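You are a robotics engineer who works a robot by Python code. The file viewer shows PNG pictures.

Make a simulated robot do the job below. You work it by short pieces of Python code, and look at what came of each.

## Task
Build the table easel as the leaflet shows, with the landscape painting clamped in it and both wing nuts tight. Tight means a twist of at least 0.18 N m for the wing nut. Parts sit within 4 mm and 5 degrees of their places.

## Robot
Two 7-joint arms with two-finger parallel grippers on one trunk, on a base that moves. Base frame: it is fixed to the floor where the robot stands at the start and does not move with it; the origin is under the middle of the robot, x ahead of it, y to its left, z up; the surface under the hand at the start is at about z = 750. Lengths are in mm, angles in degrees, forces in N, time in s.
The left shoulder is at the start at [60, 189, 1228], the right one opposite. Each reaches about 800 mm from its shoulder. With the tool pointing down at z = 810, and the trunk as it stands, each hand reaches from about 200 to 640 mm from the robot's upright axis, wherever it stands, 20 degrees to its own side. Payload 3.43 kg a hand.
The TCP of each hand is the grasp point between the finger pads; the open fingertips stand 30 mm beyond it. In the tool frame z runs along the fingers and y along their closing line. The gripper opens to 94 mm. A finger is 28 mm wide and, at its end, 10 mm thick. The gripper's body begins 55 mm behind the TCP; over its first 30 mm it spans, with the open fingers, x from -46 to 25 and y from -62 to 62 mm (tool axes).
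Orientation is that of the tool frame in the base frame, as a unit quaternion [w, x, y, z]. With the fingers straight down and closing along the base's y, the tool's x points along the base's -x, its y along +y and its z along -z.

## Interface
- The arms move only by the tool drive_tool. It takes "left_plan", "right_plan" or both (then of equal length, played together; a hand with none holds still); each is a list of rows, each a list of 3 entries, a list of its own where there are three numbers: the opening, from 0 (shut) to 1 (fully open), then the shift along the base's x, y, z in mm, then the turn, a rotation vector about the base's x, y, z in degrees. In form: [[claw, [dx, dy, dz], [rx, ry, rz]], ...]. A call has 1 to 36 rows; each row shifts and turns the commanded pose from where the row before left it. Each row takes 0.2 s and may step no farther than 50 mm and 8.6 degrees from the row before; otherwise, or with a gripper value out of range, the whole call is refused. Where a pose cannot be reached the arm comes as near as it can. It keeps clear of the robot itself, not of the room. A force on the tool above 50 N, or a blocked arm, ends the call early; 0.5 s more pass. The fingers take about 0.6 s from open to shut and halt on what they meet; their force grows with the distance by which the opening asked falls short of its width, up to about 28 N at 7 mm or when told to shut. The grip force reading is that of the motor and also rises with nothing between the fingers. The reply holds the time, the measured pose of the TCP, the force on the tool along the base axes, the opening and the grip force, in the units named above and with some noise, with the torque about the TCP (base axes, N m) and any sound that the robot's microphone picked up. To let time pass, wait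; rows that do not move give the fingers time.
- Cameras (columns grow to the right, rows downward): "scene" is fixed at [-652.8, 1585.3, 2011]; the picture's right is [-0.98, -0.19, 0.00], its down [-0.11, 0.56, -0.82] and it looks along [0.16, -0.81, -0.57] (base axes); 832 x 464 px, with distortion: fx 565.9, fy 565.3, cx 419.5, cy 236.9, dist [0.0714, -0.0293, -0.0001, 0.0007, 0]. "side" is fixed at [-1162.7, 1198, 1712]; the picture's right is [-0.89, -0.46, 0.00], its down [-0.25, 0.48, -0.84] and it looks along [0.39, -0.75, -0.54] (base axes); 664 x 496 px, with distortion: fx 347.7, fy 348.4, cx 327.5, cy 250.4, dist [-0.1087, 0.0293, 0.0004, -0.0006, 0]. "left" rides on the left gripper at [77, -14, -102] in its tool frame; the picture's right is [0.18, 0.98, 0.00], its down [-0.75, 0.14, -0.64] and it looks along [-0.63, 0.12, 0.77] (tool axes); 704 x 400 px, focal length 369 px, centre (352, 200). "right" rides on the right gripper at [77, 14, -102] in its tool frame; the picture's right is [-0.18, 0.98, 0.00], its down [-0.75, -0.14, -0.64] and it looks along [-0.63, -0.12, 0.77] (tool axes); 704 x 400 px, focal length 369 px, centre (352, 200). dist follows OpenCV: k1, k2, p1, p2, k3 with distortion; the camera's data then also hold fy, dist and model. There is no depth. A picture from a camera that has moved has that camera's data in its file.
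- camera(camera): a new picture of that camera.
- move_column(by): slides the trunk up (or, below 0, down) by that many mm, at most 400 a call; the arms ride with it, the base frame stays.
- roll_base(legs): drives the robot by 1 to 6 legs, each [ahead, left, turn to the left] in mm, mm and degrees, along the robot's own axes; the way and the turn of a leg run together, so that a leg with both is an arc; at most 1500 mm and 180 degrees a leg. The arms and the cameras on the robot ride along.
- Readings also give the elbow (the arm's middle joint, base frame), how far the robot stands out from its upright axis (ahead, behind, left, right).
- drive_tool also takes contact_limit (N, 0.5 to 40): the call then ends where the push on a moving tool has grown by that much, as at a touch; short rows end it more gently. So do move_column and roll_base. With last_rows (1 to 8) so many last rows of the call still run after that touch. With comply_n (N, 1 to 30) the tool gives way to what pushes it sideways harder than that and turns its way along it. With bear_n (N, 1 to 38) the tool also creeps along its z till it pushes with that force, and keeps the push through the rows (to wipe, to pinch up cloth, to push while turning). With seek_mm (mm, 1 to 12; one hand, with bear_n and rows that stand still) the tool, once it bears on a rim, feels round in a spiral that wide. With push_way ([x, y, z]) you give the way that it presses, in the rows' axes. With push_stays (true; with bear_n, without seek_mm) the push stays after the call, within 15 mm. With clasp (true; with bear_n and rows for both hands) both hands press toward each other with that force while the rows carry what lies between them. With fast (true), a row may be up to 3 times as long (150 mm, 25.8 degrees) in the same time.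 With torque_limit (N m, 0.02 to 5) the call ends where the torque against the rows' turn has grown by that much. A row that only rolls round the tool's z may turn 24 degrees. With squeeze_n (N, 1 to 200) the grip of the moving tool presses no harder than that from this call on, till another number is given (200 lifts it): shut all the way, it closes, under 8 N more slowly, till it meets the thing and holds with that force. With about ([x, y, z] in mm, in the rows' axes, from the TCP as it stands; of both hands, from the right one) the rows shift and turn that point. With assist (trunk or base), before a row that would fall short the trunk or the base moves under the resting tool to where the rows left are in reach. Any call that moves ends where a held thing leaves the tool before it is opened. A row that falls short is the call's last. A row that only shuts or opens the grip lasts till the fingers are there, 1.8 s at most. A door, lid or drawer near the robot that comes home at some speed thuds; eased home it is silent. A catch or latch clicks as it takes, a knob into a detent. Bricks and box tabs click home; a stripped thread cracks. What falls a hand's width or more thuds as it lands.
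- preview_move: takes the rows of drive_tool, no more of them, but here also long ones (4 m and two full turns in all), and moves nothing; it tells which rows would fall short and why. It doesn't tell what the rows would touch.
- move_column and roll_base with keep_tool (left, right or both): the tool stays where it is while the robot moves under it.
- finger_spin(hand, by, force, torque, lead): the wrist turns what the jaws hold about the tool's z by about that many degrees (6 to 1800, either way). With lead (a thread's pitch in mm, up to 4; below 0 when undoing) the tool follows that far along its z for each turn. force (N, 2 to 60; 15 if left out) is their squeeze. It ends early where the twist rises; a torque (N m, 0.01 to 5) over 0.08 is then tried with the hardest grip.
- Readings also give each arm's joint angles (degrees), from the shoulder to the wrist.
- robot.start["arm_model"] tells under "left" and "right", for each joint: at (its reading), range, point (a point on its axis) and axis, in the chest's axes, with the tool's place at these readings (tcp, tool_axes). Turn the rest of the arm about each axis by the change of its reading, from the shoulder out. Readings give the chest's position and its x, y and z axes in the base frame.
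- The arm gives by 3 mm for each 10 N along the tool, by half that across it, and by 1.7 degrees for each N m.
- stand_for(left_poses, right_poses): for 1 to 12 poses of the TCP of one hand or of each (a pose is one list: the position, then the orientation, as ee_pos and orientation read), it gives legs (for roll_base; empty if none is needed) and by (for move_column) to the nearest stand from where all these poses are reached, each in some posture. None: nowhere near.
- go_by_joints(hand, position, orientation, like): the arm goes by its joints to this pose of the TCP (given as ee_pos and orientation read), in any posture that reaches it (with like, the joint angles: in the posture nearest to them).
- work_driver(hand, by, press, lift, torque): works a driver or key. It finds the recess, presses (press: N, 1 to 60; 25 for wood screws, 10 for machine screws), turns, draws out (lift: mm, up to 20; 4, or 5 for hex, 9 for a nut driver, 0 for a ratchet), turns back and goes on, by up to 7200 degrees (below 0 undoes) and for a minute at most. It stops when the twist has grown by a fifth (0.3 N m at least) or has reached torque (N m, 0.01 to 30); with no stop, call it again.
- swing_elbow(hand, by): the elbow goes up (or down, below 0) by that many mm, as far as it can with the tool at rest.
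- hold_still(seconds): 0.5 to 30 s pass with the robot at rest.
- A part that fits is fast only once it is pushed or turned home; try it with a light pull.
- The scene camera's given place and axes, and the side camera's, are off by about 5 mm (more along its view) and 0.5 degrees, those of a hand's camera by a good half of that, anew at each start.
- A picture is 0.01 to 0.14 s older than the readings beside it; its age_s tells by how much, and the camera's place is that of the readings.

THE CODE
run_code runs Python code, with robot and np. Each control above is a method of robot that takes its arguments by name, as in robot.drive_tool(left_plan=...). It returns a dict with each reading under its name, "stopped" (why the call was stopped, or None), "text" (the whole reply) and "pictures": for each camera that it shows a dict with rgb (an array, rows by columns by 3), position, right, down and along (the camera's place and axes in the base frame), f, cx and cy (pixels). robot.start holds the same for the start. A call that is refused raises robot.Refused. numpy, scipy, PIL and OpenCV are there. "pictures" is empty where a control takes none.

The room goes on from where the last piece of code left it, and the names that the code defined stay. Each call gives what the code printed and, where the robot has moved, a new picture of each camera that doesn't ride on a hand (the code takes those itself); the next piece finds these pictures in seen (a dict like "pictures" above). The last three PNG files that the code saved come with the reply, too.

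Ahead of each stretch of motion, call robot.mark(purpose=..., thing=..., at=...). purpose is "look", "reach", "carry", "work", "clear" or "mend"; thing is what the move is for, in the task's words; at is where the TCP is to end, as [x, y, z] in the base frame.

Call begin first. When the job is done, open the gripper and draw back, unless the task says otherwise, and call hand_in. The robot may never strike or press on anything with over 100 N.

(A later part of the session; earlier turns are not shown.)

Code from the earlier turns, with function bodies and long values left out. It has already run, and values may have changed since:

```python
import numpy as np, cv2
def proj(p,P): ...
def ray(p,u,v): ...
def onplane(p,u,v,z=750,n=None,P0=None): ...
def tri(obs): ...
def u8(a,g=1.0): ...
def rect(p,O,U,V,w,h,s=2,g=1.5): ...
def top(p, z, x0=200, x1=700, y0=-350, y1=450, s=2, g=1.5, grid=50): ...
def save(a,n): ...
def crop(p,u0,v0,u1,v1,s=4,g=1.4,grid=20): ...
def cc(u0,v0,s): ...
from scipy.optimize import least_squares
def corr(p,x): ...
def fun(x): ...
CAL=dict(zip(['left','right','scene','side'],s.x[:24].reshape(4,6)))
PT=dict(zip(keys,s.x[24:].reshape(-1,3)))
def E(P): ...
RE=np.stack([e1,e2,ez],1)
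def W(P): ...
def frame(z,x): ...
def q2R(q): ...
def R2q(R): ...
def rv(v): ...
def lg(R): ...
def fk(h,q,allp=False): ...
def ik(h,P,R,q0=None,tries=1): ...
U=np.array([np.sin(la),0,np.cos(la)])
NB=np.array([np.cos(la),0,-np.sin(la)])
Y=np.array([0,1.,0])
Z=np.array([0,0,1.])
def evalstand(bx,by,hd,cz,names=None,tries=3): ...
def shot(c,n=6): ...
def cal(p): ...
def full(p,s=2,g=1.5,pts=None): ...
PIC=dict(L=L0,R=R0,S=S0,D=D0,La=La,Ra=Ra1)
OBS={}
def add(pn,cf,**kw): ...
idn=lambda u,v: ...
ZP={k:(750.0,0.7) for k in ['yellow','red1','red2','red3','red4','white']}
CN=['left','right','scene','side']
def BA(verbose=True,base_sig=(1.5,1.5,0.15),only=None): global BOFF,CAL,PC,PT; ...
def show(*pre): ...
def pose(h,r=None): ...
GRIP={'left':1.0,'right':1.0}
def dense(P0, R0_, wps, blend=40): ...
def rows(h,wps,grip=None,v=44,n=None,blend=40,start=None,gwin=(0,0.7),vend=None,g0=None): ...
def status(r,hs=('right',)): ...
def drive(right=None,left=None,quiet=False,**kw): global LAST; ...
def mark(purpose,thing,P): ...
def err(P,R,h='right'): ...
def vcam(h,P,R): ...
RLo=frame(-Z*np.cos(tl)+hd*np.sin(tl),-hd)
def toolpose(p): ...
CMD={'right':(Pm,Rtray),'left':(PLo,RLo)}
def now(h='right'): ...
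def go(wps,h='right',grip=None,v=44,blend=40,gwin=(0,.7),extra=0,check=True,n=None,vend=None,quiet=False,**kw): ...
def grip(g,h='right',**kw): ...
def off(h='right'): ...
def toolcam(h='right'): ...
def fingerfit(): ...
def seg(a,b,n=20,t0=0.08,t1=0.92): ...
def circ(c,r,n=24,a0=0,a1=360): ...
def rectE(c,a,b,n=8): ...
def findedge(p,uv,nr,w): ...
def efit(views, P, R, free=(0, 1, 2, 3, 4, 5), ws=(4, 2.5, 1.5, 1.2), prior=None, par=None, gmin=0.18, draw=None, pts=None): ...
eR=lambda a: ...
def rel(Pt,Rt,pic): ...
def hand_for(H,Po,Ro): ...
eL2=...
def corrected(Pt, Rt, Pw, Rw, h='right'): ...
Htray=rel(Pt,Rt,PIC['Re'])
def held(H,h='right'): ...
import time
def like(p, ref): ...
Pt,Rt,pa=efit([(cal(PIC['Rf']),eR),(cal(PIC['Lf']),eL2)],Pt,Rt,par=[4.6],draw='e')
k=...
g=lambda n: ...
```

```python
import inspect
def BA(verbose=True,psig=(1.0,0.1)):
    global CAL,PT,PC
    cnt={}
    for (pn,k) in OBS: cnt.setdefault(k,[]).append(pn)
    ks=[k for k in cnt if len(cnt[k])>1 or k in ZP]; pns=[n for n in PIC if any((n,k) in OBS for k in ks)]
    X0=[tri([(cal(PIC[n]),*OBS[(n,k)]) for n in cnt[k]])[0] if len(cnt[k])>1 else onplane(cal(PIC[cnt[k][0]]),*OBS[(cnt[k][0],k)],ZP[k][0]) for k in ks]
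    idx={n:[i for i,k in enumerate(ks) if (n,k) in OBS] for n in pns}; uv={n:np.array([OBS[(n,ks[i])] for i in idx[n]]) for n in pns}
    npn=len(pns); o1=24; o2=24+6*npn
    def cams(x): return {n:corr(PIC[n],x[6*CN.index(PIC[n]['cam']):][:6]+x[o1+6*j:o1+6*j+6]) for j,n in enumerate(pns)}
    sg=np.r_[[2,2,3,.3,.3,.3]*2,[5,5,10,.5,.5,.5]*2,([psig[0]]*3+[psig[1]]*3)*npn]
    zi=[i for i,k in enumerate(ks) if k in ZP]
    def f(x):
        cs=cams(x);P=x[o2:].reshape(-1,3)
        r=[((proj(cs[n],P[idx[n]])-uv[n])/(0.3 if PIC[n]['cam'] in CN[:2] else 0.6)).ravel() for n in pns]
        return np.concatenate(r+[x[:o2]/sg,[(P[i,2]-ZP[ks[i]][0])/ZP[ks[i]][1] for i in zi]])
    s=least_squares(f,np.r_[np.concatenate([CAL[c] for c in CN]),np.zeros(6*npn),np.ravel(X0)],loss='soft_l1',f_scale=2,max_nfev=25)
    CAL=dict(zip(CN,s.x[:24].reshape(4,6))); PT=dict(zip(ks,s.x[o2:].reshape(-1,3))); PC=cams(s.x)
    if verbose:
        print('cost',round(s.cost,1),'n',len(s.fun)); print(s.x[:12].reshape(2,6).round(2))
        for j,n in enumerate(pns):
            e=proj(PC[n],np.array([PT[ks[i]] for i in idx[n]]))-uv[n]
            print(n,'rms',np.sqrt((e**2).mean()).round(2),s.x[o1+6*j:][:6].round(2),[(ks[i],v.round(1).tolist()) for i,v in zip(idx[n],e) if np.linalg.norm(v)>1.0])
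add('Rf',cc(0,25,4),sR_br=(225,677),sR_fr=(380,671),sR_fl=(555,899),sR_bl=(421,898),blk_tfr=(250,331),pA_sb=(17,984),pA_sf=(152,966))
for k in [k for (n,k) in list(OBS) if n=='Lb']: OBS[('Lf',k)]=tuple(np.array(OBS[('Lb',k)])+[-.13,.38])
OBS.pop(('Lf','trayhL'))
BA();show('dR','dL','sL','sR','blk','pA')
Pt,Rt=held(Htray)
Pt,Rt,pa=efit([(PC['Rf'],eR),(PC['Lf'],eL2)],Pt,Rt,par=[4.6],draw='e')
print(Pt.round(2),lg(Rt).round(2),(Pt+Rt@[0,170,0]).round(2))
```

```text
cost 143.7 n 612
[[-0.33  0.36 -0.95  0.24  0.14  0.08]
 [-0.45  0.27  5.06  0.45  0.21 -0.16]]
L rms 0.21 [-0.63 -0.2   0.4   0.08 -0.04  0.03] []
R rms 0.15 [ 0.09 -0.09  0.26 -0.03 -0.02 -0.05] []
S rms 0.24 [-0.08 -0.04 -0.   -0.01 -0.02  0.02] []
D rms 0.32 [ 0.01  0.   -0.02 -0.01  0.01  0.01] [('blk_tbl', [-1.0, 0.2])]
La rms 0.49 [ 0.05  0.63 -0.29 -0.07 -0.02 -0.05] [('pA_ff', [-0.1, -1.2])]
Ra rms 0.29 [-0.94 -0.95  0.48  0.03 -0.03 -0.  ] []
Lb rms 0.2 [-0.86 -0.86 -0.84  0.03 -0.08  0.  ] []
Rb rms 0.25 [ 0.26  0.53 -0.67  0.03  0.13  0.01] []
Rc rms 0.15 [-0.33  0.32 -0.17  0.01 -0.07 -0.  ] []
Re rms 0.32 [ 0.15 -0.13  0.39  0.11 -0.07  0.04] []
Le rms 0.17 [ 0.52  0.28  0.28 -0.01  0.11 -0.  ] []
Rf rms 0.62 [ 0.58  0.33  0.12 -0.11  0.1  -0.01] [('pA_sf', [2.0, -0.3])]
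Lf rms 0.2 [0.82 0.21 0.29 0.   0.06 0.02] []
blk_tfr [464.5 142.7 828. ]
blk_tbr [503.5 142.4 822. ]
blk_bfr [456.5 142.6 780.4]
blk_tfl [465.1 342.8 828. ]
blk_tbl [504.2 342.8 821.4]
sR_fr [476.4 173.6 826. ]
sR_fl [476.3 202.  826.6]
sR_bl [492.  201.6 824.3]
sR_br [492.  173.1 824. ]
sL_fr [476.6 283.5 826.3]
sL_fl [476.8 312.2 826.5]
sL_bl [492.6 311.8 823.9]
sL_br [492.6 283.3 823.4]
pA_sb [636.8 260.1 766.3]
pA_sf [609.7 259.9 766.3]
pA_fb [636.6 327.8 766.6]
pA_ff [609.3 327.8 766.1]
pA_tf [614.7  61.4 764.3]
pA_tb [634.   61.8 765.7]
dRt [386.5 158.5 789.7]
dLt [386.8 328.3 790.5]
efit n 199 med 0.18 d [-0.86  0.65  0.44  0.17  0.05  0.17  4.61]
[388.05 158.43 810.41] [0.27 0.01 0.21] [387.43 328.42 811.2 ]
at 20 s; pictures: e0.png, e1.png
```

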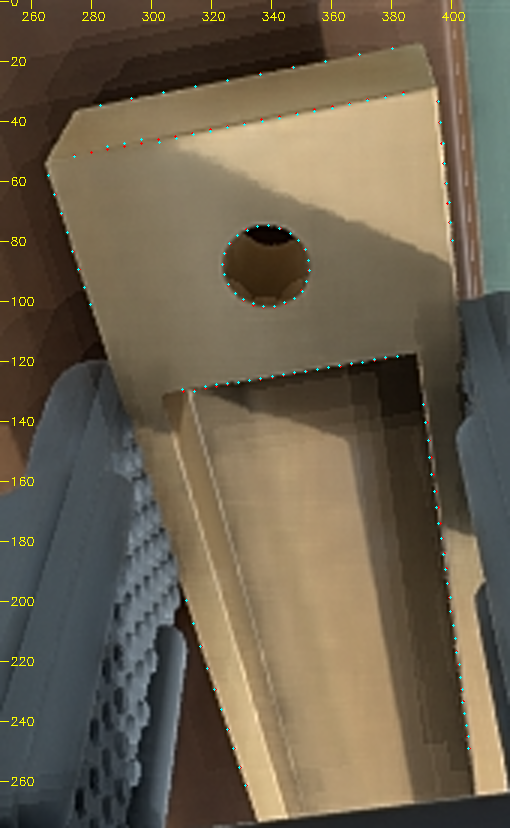

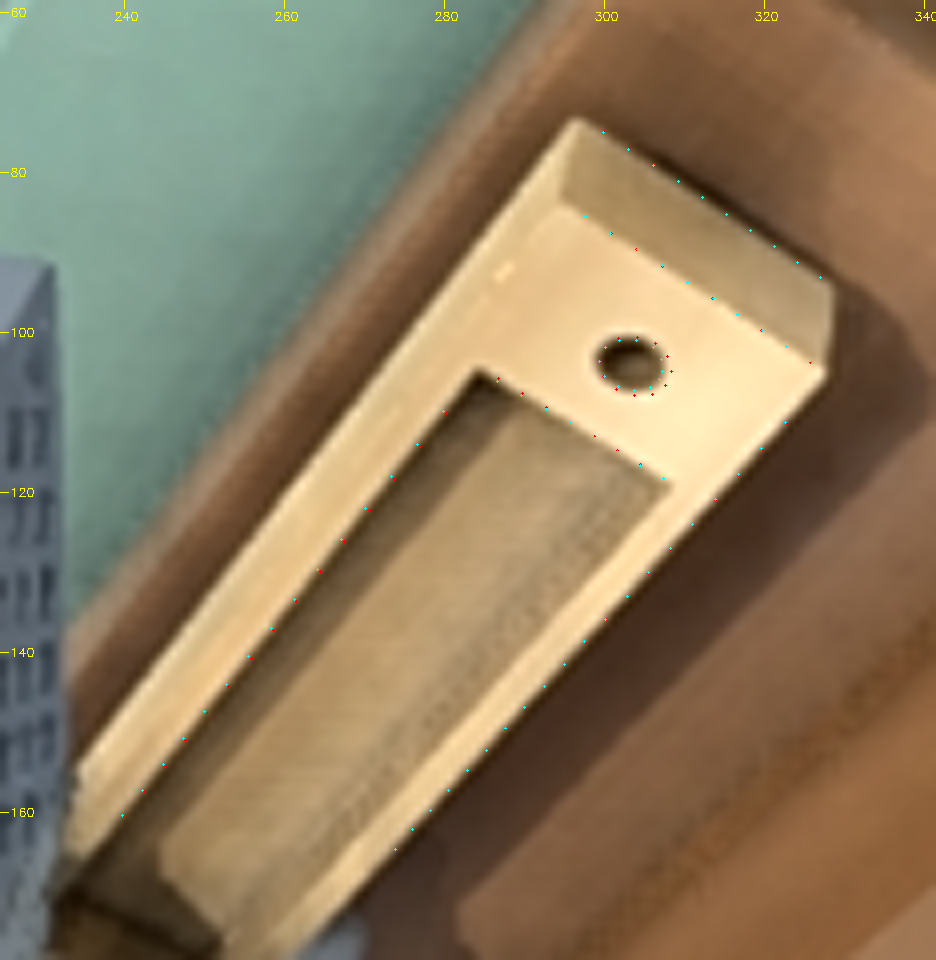

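```python
OBS.pop(('Rf','pA_sf'));OBS.pop(('Re','pA_sf'))
P,R=CMD['right'];R2=rv([-0.2,0,-0.27])@R;P2=P+[-1.1,0,0]
mark('carry','tray',P2-[0,0,13])
go([(P2-[0,0,.3],R2,0.3),(P2-[0,0,15],R2)],v=3,contact_limit=6)
p=shot('right',8);PIC['Rg']=p;PIC['Lg']=shot('left',8)
save(crop(p,0,0,460,285,s=3,g=1.9),'a.png');save(crop(PIC['Lg'],200,25,400,225,s=5,g=1.6),'b.png')
```

```text
t 22.3 stopped: stopped in row 8 (right hand): the force on the tool changed by as much as was asked; the commanded pose now lies on the row's line, as far along as the tool got
right P [386.5 185.2 816.2] z [ 0.001 -0.002 -1.   ] x [ 0.002 -1.     0.002] F [-2.2  0.  -1.2] T [-0.04  0.08 -0.05] open 39.3 25.1 q [-30.7, 84.8, 17.4, 93.9, 0.1, -16.0, -29.9]
chest z 1344.1 right joints allow a turn about the tool's z of: [200.0, -140.0] stopped in row 8 (right hand): the force on the tool changed by as much as was asked; the commanded pose now lies on the row's line, as far along as the tool got
at 22 s; pictures: scene, side, a.png, b.png
```

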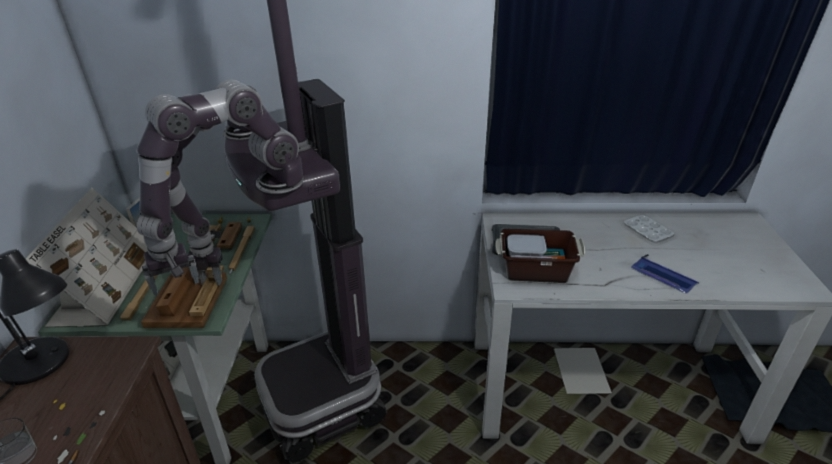

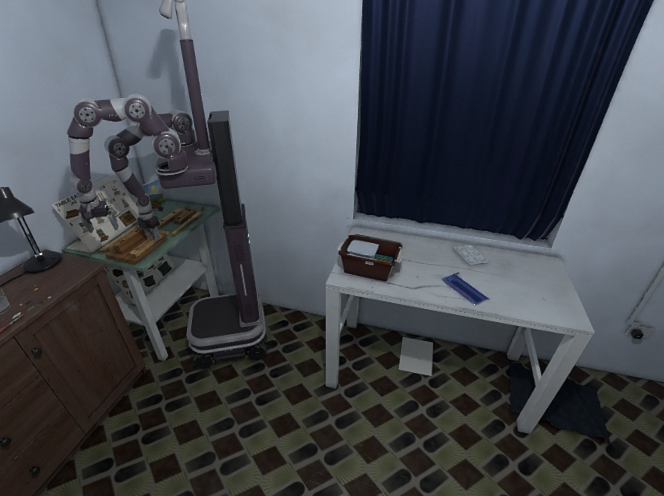

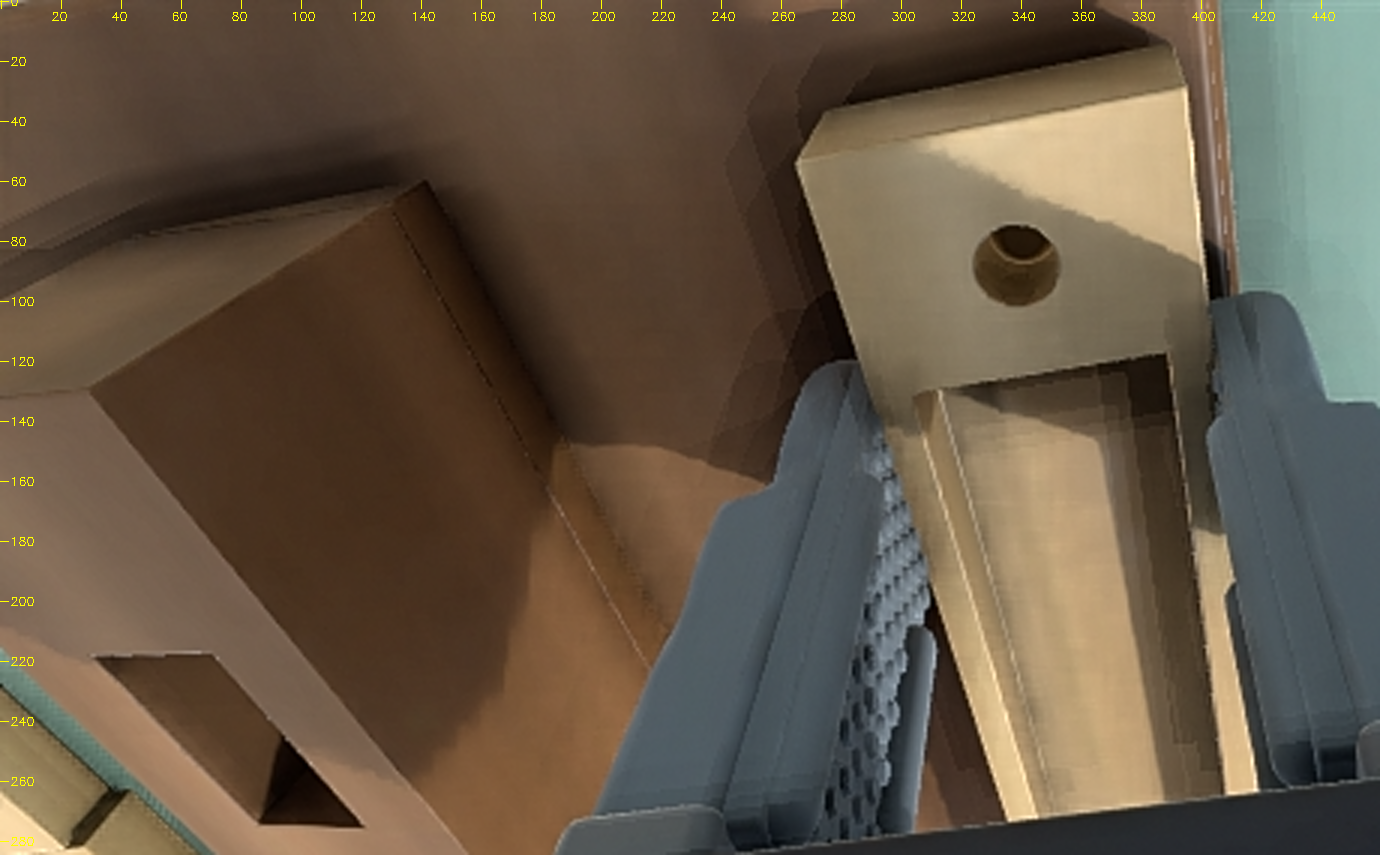

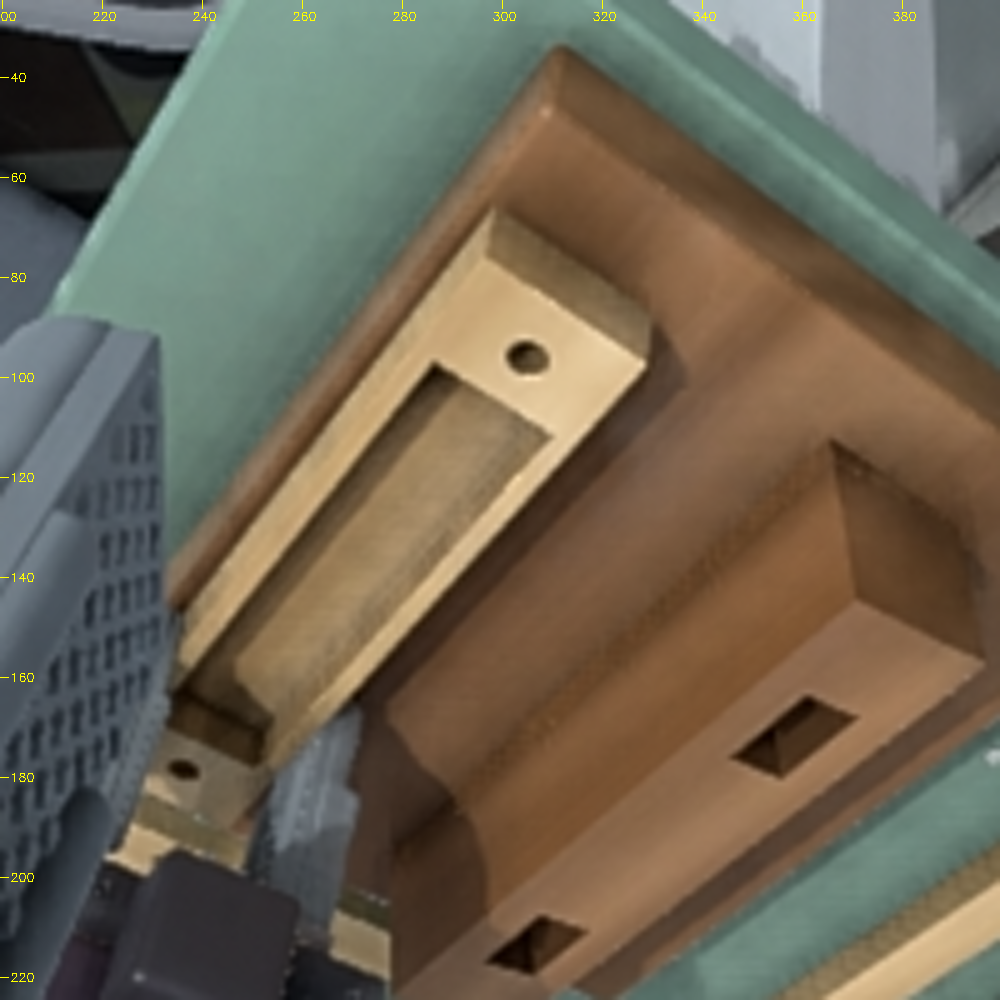

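```python
def locate(p,edges,free=(0,1,2,3,4,5),prior=(1,1,1,.1,.1,.1),ws=(4,2.5,1.5,1.2),draw=None):
    # refine a picture's camera against known edges (table frame)
    c=cal(p);O=RE.T@c['position'];e=edges.copy();e[:,:3]-=O
    P,R,_=efit([(c,e)],O,np.eye(3),free=free,prior=[prior[i] for i in free],ws=ws,draw=draw)
    q=dict(c);q['position']=RE@(O-R.T@(P-O));M=RE@R.T@RE.T
    for a in('right','down','along'): q[a]=M@c[a]
    return q
BA(False)
Q=lambda k:RE.T@PT[k]
def loop(ks,n=8): return np.vstack([seg(Q(ks[i]),Q(ks[(i+1)%len(ks)]),n,.15,.85) for i in range(len(ks))])
eSock=np.vstack([loop(['sR_fr','sR_fl','sR_bl','sR_br']),loop(['sL_fr','sL_fl','sL_bl','sL_br'])])
eBlk=loop(['blk_tfr','blk_tfl','blk_tbl','blk_tbr'],14)
cl=locate(PIC['Lg'],np.vstack([eSock,eBlk]));cr=locate(PIC['Rg'],np.vstack([eSock[:32],seg(Q('blk_tfr'),Q('blk_tfl'),14,.02,.3),seg(Q('blk_tfr'),Q('blk_bfr'))]))
Pt,Rt,pa=efit([(cr,eR),(cl,eL2)],[386.5,158.5,798],np.eye(3),par=[4.6])
print(Pt.round(2),lg(Rt).round(2),(Pt+Rt@[0,170,0]).round(2))
# post frame: origin middle of the foot's end, z along the post, y across its width, x to the back (down while it lies)
def postedges(parts='all',w=14.,ws=10.,t=8.,Lf=68.,Lp=267.):
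    return np.vstack([seg([-t,s*w,0],[-t,s*w,Lf],10) for s in(1,-1)]+[seg([-t,s*ws,Lf],[-t,s*ws,Lp],24) for s in(1,-1)]+[seg([-t,-w,0],[-t,w,0],8),seg([-t,-ws,Lp],[-t,ws,Lp],8)])
eP=lambda a:postedges(w=a[0],ws=a[1],Lp=a[2])
RA=frame(-Y,-Z)
PA,RA,pa=efit([(PC[n],eP) for n in('Rb','Ra','Lb')],[623,327.8,758],rv([0,0,-0.3])@RA,par=[13.8,10,266.5],draw='e')
print(PA,RA.round(4),pa)
```

```text
efit n 126 med 0.15 d [-0.65 -0.88 -0.21  0.02  0.01 -0.05]
efit n 72 med 0.14 d [ 2.44 -0.44  2.39 -0.12  0.92  0.17]
efit n 200 med 0.26 d [ 0.81  0.11 -1.38  0.4  -0.61 -0.04  4.58]
[387.31 158.61 796.62] [ 0.4  -0.61 -0.04] [387.41 328.6  797.8 ]
efit n 252 med 0.06 d [-4.6000e-01  5.0000e-02 -5.0000e-01 -5.3000e-01  2.8000e-01  2.1200e+00
  1.3890e+01  9.9900e+00  2.6828e+02]
[623.05307487 328.29610814 758.46447353] [[ 0.037   0.9993  0.0042]
 [ 0.0048  0.004  -1.    ]
 [-0.9993  0.037  -0.0047]] [ 13.88555379   9.99078767 268.28189372]
at 22 s; pictures: e0.png, e1.png, e2.png
```

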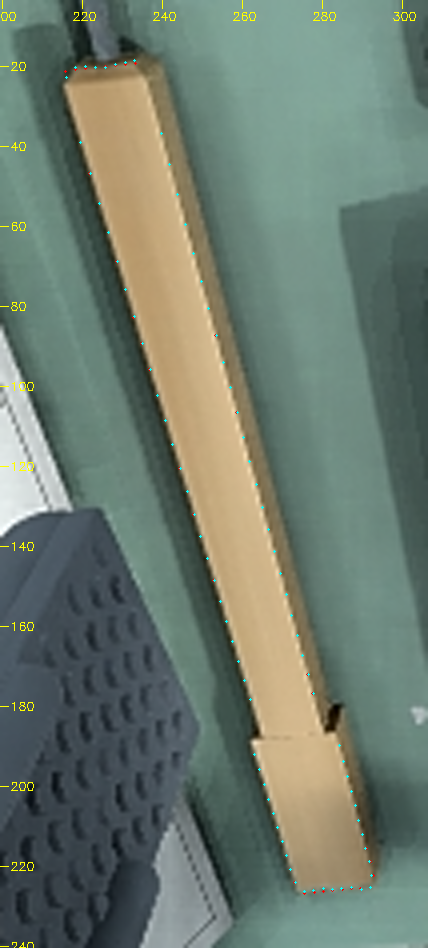

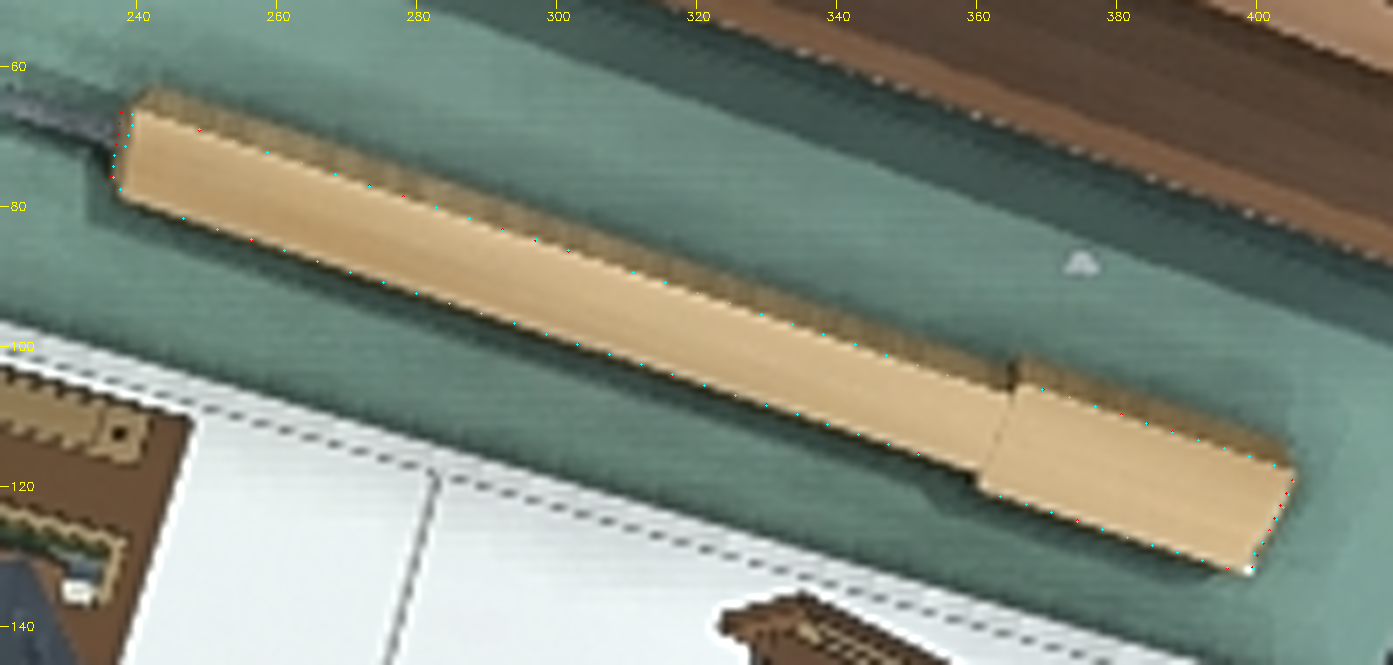

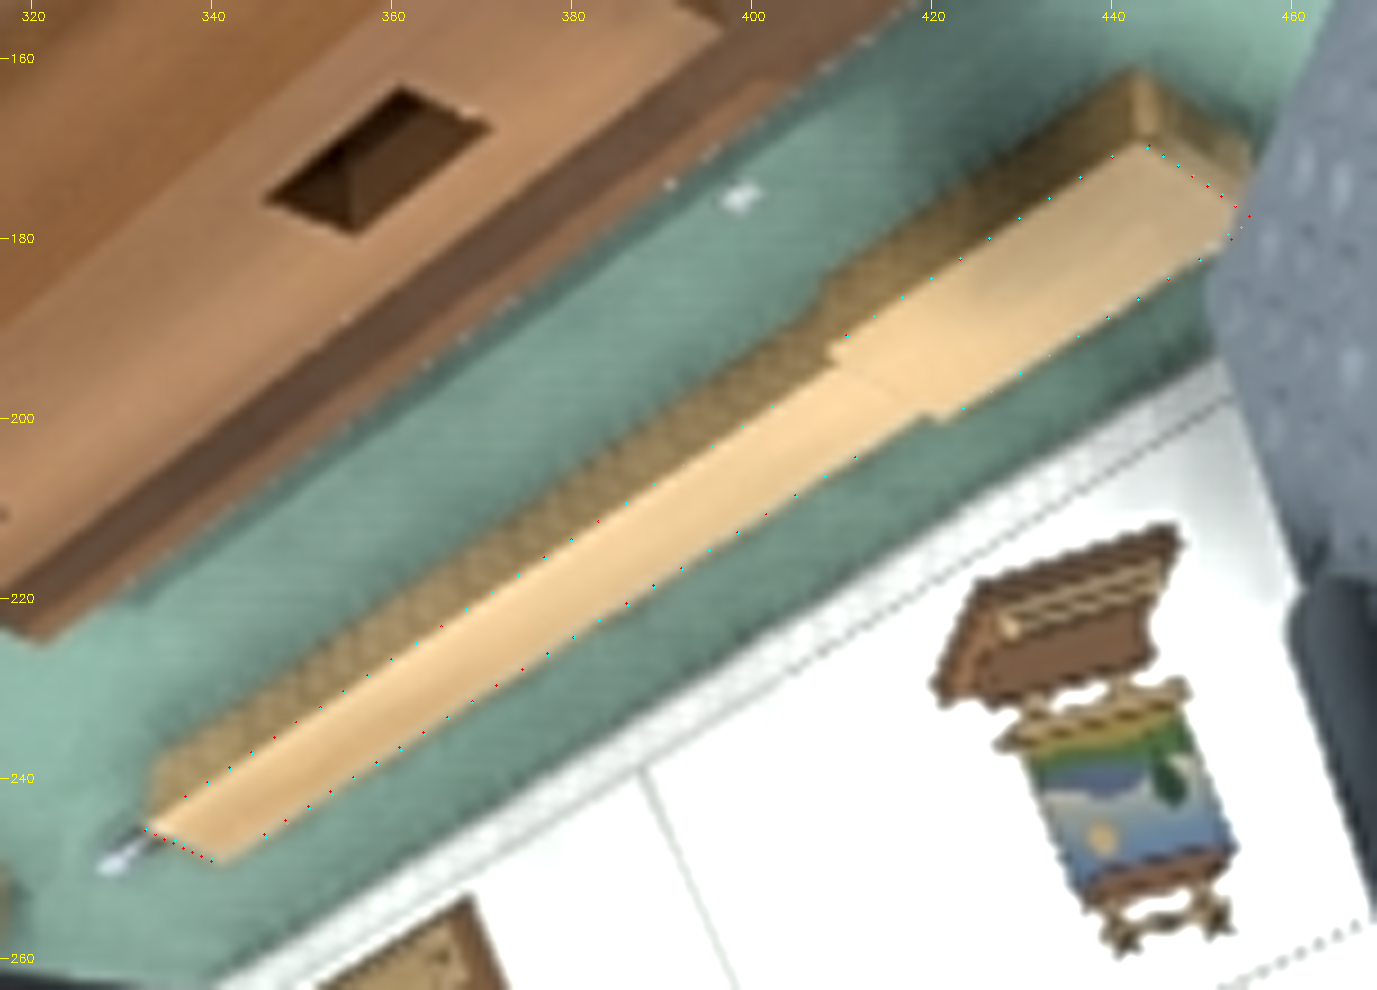

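```python
def boxpts(lo,hi,d=10):
    ax=[np.linspace(a,b,max(2,int((b-a)/d)+1)) for a,b in zip(lo,hi)];G=np.stack(np.meshgrid(*ax,indexing='ij'),-1).reshape(-1,3)
    return G[(np.isclose(G,lo)|np.isclose(G,hi)).any(1)]
def handpts(op,h='right'):
    s=1 if h=='right' else -1
    fin=[boxpts([-14,op/2,0],[14,op/2+11,30],7),boxpts([-15,op/2,-55],[15,op/2+20,0])];fin+= [f*[1,-1,1] for f in fin]
    return dict(fingers=np.vstack(fin),body=np.vstack([boxpts([-46,-66,-115],[28,66,-55]),boxpts([-42,-42,-250],[42,42,-115],14)]),cam=boxpts([55,14*s-24,-135],[98,14*s+24,-88]))
def obox(c,R,hs): return (np.array(c,float),R,np.array(hs,float))
def aabb(lo,hi): lo=np.array(lo,float);hi=np.array(hi,float);return ((lo+hi)/2,np.eye(3),(hi-lo)/2)
RU=np.stack([NB,Y,U],1)
SK={'R':np.array([484.2,187.6,825.2]),'L':np.array([484.6,297.7,825.0])}
Rlf=rv([0,30,0])
OB=dict(table=aabb([305,-315,700],[870,378,750]),wall=aabb([-500,-400,0],[900,-323,2500]),plate=aabb([361,117,750],[553,367,780]),tray=aabb([367,143,780],[407,343,798]),
 block=obox([484.4,242.7,825]-25*U,RU,[20,100,25]),leaflet=obox(np.array([672,140,750])+Rlf@[3,0,155],Rlf,[3,212,155]),
 painting=obox([741,-197,832],rv([0,0,-9.7]),[8,100,76]),clamp=aabb([404,-221,750],[452,-49,772]),ledge=obox([511,-94,760],rv([0,0,-2.4]),[25,110,10]),bar=obox([469,70,756],rv([0,0,2]),[75,12,6]))
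def sd(P,b):
    q=np.abs((P-b[0])@b[1])-b[2];return np.linalg.norm(np.maximum(q,0),axis=1)+np.minimum(q.max(1),0)
def clear(wps,op,start=None,heldpts=None,skip=(),blend=40,thr=25,h='right'):
    D=dense(*(start or CMD[h]),wps,blend)[::3]+[wps[-1][:2]];parts=handpts(op,h)
    if heldpts is not None: parts['held']=heldpts
    ob={k:v for k,v in OB.items() if k not in skip};o='left' if h=='right' else 'right';PL,RL=CMD[o]
    ob['otherhand']=obox(PL+RL@[0,0,-110],RL,[48,70,140]);ob['othercam']=obox(PL+RL@[77,0,-110],RL,[25,40,25])
    res={}
    for i,(P,R) in enumerate(D):
        for n,pt in parts.items():
            Wp=P+pt@R.T
            for k,b in ob.items():
                d=sd(Wp,b).min()
                if d<res.get((n,k),(thr,))[0]: res[(n,k)]=(round(d,1),round(i/len(D),2))
    print('clearance',{f'{a}-{b}':(float(v[0]),v[1]) for (a,b),v in res.items()})
def preview(wps,h='right',start=None):
    P,R=start or CMD[h];pl=[]
    for w in wps:
        pl.append([GRIP[h],(RE@(np.array(w[0])-P)).tolist(),(RE@lg(w[1]@R.T)).tolist()]);P,R=np.array(w[0]),w[1]
    print(robot.preview_move(**{h+'_plan':pl})['text'])
def postgrip(beta,d=105):
    b=np.radians(beta);R=frame([np.cos(b),0,-np.sin(b)],[0,0,1]);G=np.array([8-2.5-14*np.sin(b),0,d]);return G-30*R[:,2],R
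def comp(A,B): return A[0]+A[1]@B[0],A[1]@B[1]
def inv(A): return -A[1].T@A[0],A[1].T
TA=(np.array([623.2,328.3,758]),frame([0.004,-1,0],-Z));Gp=postgrip(36)
pickA=comp(TA,Gp);preA=(pickA[0]-pickA[1][:,2]*10+[0,0,35],pickA[1])
RUb=rv([0,0,-0.15])@RU
putA=comp((SK['L']+8*U,RUb),Gp);inA=comp((SK['L']-45*U,RUb),Gp)
P,R=CMD['right']
w1=[(P+[0,0,70],R,50),([560,195,885],rv([25,0,0])@R,60),preA]
clear(w1,50);clear([pickA],44,start=preA)
postpts=np.vstack([boxpts([-8,-14,0],[8,14,68]),boxpts([-8,-10,68],[8,10,293])]);hp=(postpts-Gp[0])@Gp[1]
w2=[(pickA[0]+[-12,0,110],pickA[1],70),(putA[0]+[5,-5,25],putA[1],25),putA]
clear(w2,20,start=pickA,heldpts=hp)
preview(w1+[pickA]+w2+[inA]);print(pickA[0],putA[0],CMD['right'][0])
```

```text
clearance {'fingers-plate': (5.8, 0.0), 'fingers-tray': (3.9, 0.03), 'fingers-block': (24.0, 0.69)}
clearance {'fingers-table': (2.5, 0.89), 'fingers-leaflet': (15.5, 0.89), 'body-leaflet': (16.0, 0.89)}
clearance {'fingers-table': (2.5, 0.0), 'body-leaflet': (16.0, 0.0), 'held-table': (0.0, 0.0), 'held-block': (8.0, 0.99)}
every row is in reach
[623.69053031 205.66742349 784.99950336] [476.04396438 297.72531454 958.11984537] [388.0957849  185.44453597 815.9175458 ]
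at 22 s; pictures: scene, side
```

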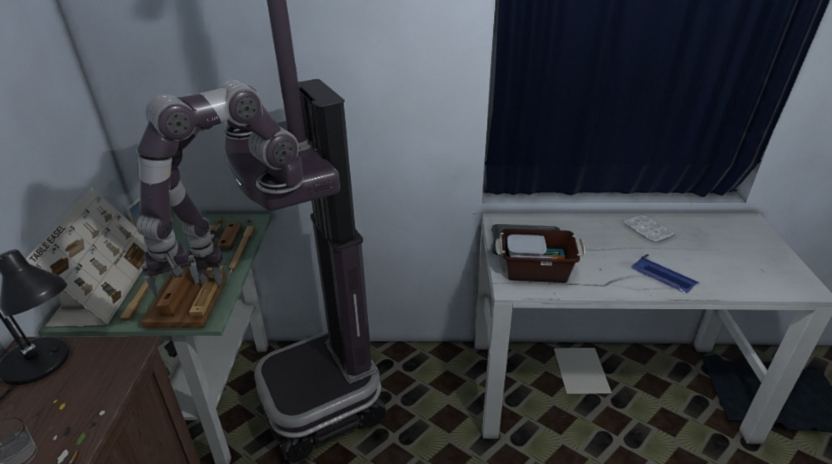

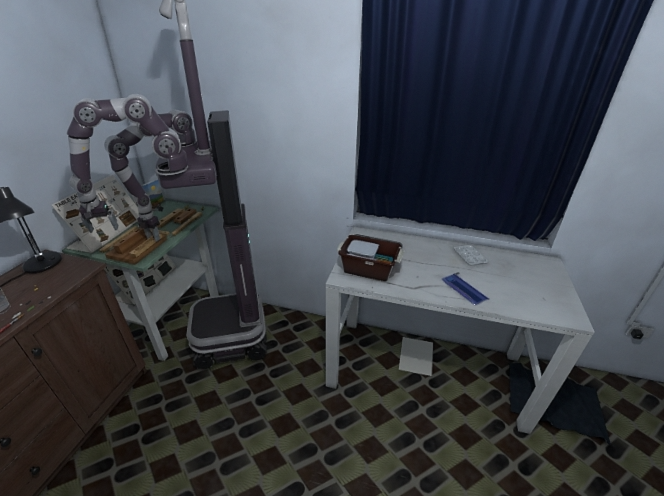

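```python
mark('clear','tray',CMD['right'][0]+[0,0,60])
grip(52/94,quiet=True)
mark('reach','left post',pickA[0])
go(w1,grip=44/94,gwin=(0.4,0.8));off()
PIC['Rh']=shot('right',8);PIC['Lh']=shot('left',8)
pp=(TA[0]+np.array([[-8,s*w,z] for s in(1,-1) for w,z in((14,0),(14,68),(10,140))])@TA[1].T)@RE.T
save(full(PIC['Rh'],g=1.9,pts=pp),'a.png');save(crop(PIC['Lh'],200,25,470,270,s=4,g=1.6),'b.png')
```

```text
t 25.9 stopped: None
right P [622.  200.  827.1] z [-0.004  0.585 -0.811] x [ 0.002 -0.811 -0.585] F [-0.4  0.4  1. ] T [-0.03 -0.01 -0.01] open 44.1 0.1 q [10.9, 100.8, -1.9, 71.8, -84.3, -33.9, 15.8]
chest z 1343.7 right joints allow a turn about the tool's z of: [150.0, -220.0]
now [622.03 199.27 826.49] off [-1.69 -0.52 -1.6 ] [-0.06 -0.02 -0.2 ]
at 26 s; pictures: scene, side, a.png, b.png
```

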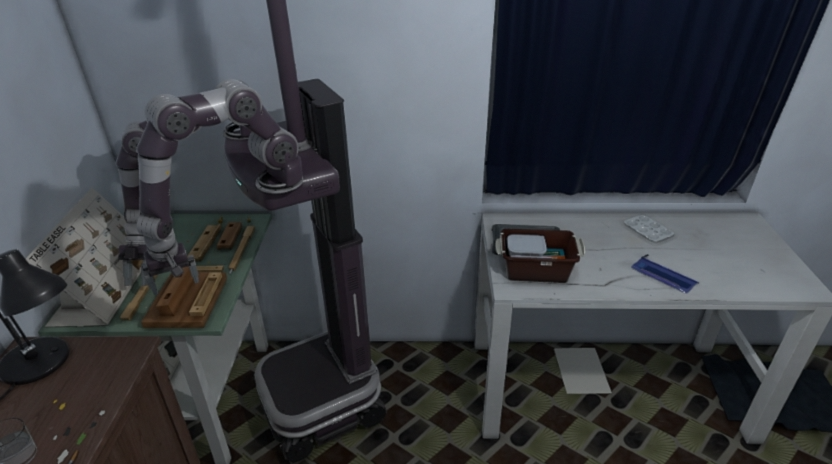

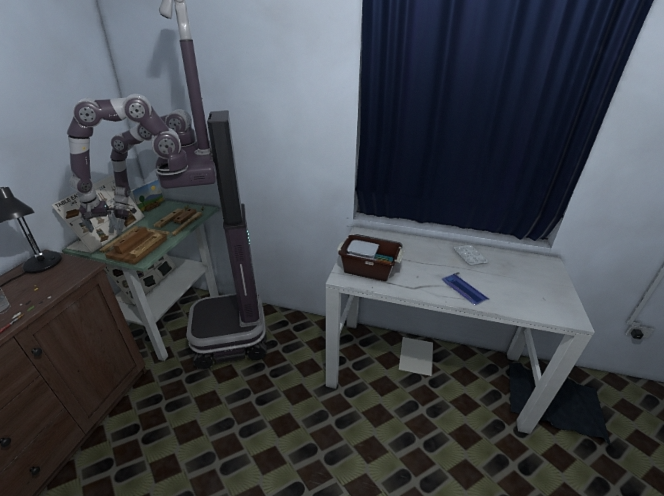

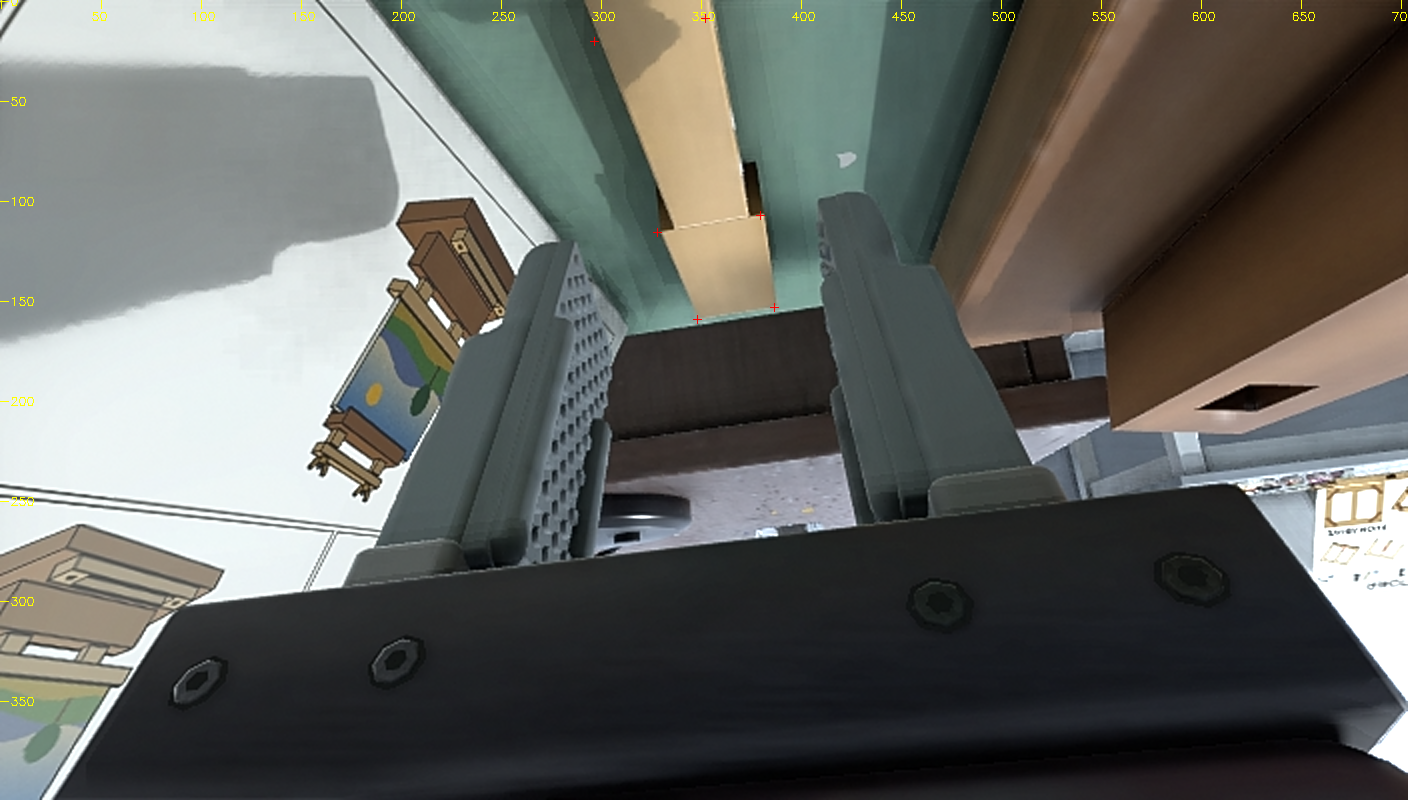

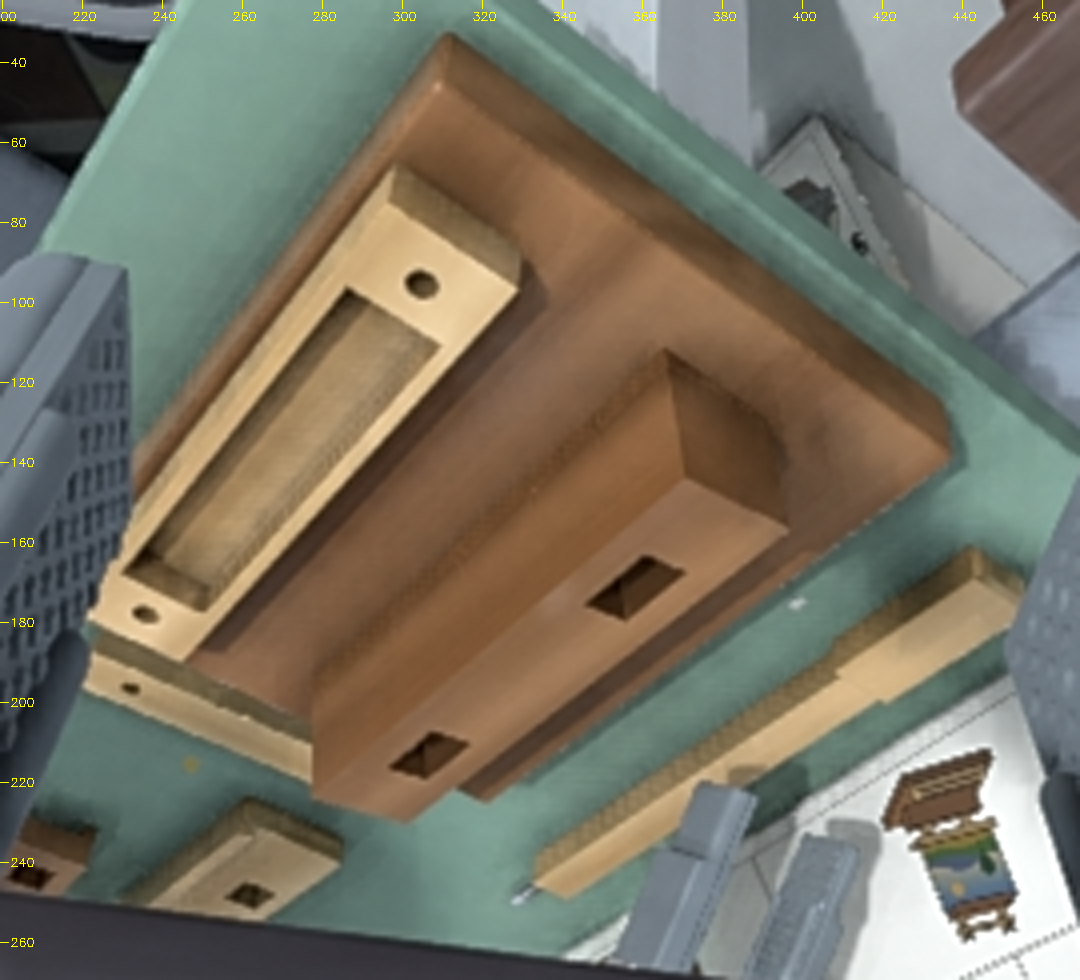

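```python
def ctool(c):
    tc=toolcam(c['cam']);B=np.stack([c[k] for k in('right','down','along')],1);M=np.stack([tc[k] for k in('right','down','along')],1)
    R=B@M.T;return RE.T@(c['position']-R@tc['position']),RE.T@R
c=cal(PIC['Rf']);Pt,Rt,_=efit([(c,eR)],*comp(ctool(c),Htray),par=[4.6]);H=comp(inv(ctool(c)),(Pt,Rt));print('tray in tool',H[0].round(2),H[1].round(4), 'y at fingers',(H[0]+H[1]@[0,28,-8]).round(2))
FY=(H[0]+H[1]@[0,28,-8])[1]
ePh=np.vstack([seg([-8,s*13.9,0],[-8,s*13.9,68],14) for s in(1,-1)]+[seg([-8,s*10,72],[-8,s*10,140],20) for s in(1,-1)]+[seg([-8,-13,0],[-8,13,0],8)]+[seg([-8,s*10.5,68],[-8,s*13.5,68],3) for s in(1,-1)])
c=cal(PIC['Rh']);Pa,Ra_,_=efit([(c,ePh)],*TA,free=(1,2,3),ws=(5,3,1.5),draw='e')
T=ctool(c);print(Pa,T[0]);want=comp((Pa,Ra_),(Gp[0]+[0,0,0],Gp[1]));print((want[0]-T[0]).round(2),lg(want[1]@T[1].T).round(2),(pickA[0]-preA[0]).round(2))
```

```text
efit n 124 med 0.18 d [-0.43  0.21  0.32 -0.26 -0.43 -0.05  4.62]
tray in tool [27.23  0.46 17.51] [[ 3.1e-03 -1.0e+00  1.0e-04]
 [-1.0e+00 -3.1e-03  5.9e-03]
 [-5.9e-03 -1.0e-04 -1.0e+00]] y at fingers [-0.77  0.32 25.51]
efit n 82 med 0.28 d [-0.74  0.33  0.18]
[622.46240724 327.96744141 758.        ] [622.02818837 199.27148323 826.49060678]
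[  0.54   6.06 -41.49] [0.06 0.02 0.02] [-2.000e-02  5.880e+00 -4.309e+01]
at 26 s; pictures: e0.png
```

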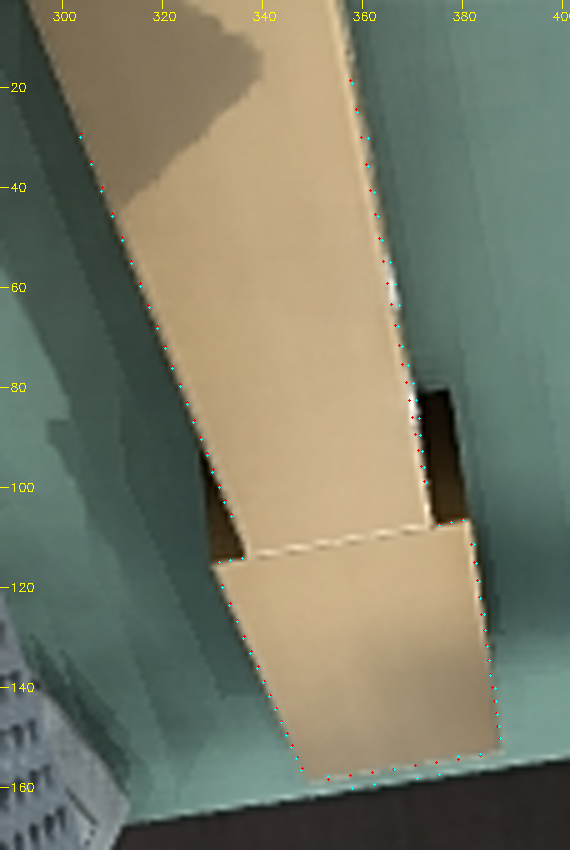

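```python
P,R=CMD['right'];pickA=(P+[0.85,6,-41.5],R)
mark('reach','left post',pickA[0])
go([pickA],v=22,grip=32/94,gwin=(0.2,1))
p=shot('right',4);PIC['Ri']=p;c=cal(p);Pa,Ra_,_=efit([(c,ePh[:28])],*TA,free=(1,2,3),ws=(5,3,1.5))
print(comp(inv(ctool(c)),(Pa,Ra_))[0],inv(Gp)[0])
if abs(Pa[1]-TA[0][1])<4 and abs(Pa[0]-TA[0][0])<3:
    drive(right=[[22/94,[0,0,0],[0,0,0]],[16/94,[0,0,0],[0,0,0]],[10/94,[0,0,0],[0,0,0]]])
    p=shot('right',6);PIC['Rj']=p
save(full(PIC['Ri'],g=1.9),'a.png');save(full(p,g=1.9),'b.png')
```

```text
t 26.8 stopped: None
right P [621.5 205.8 784.5] z [-0.009  0.591 -0.807] x [ 0.    -0.807 -0.591] F [-0.2  0.5  0.1] T [-0.03 -0.01  0.01] open 32.1 0.1 q [10.2, 111.9, -5.0, 59.0, -90.8, -34.1, 24.5]
chest z 1343.7 right joints allow a turn about the tool's z of: [140.0, -220.0]
efit n 1 med 0.0 d [ -1.19 179.53  -0.19]
[ 62.29195146  -1.05199553 -12.9258167 ] [-83.34272226   0.          93.92525364]
at 27 s; pictures: scene, side, a.png, b.png
```

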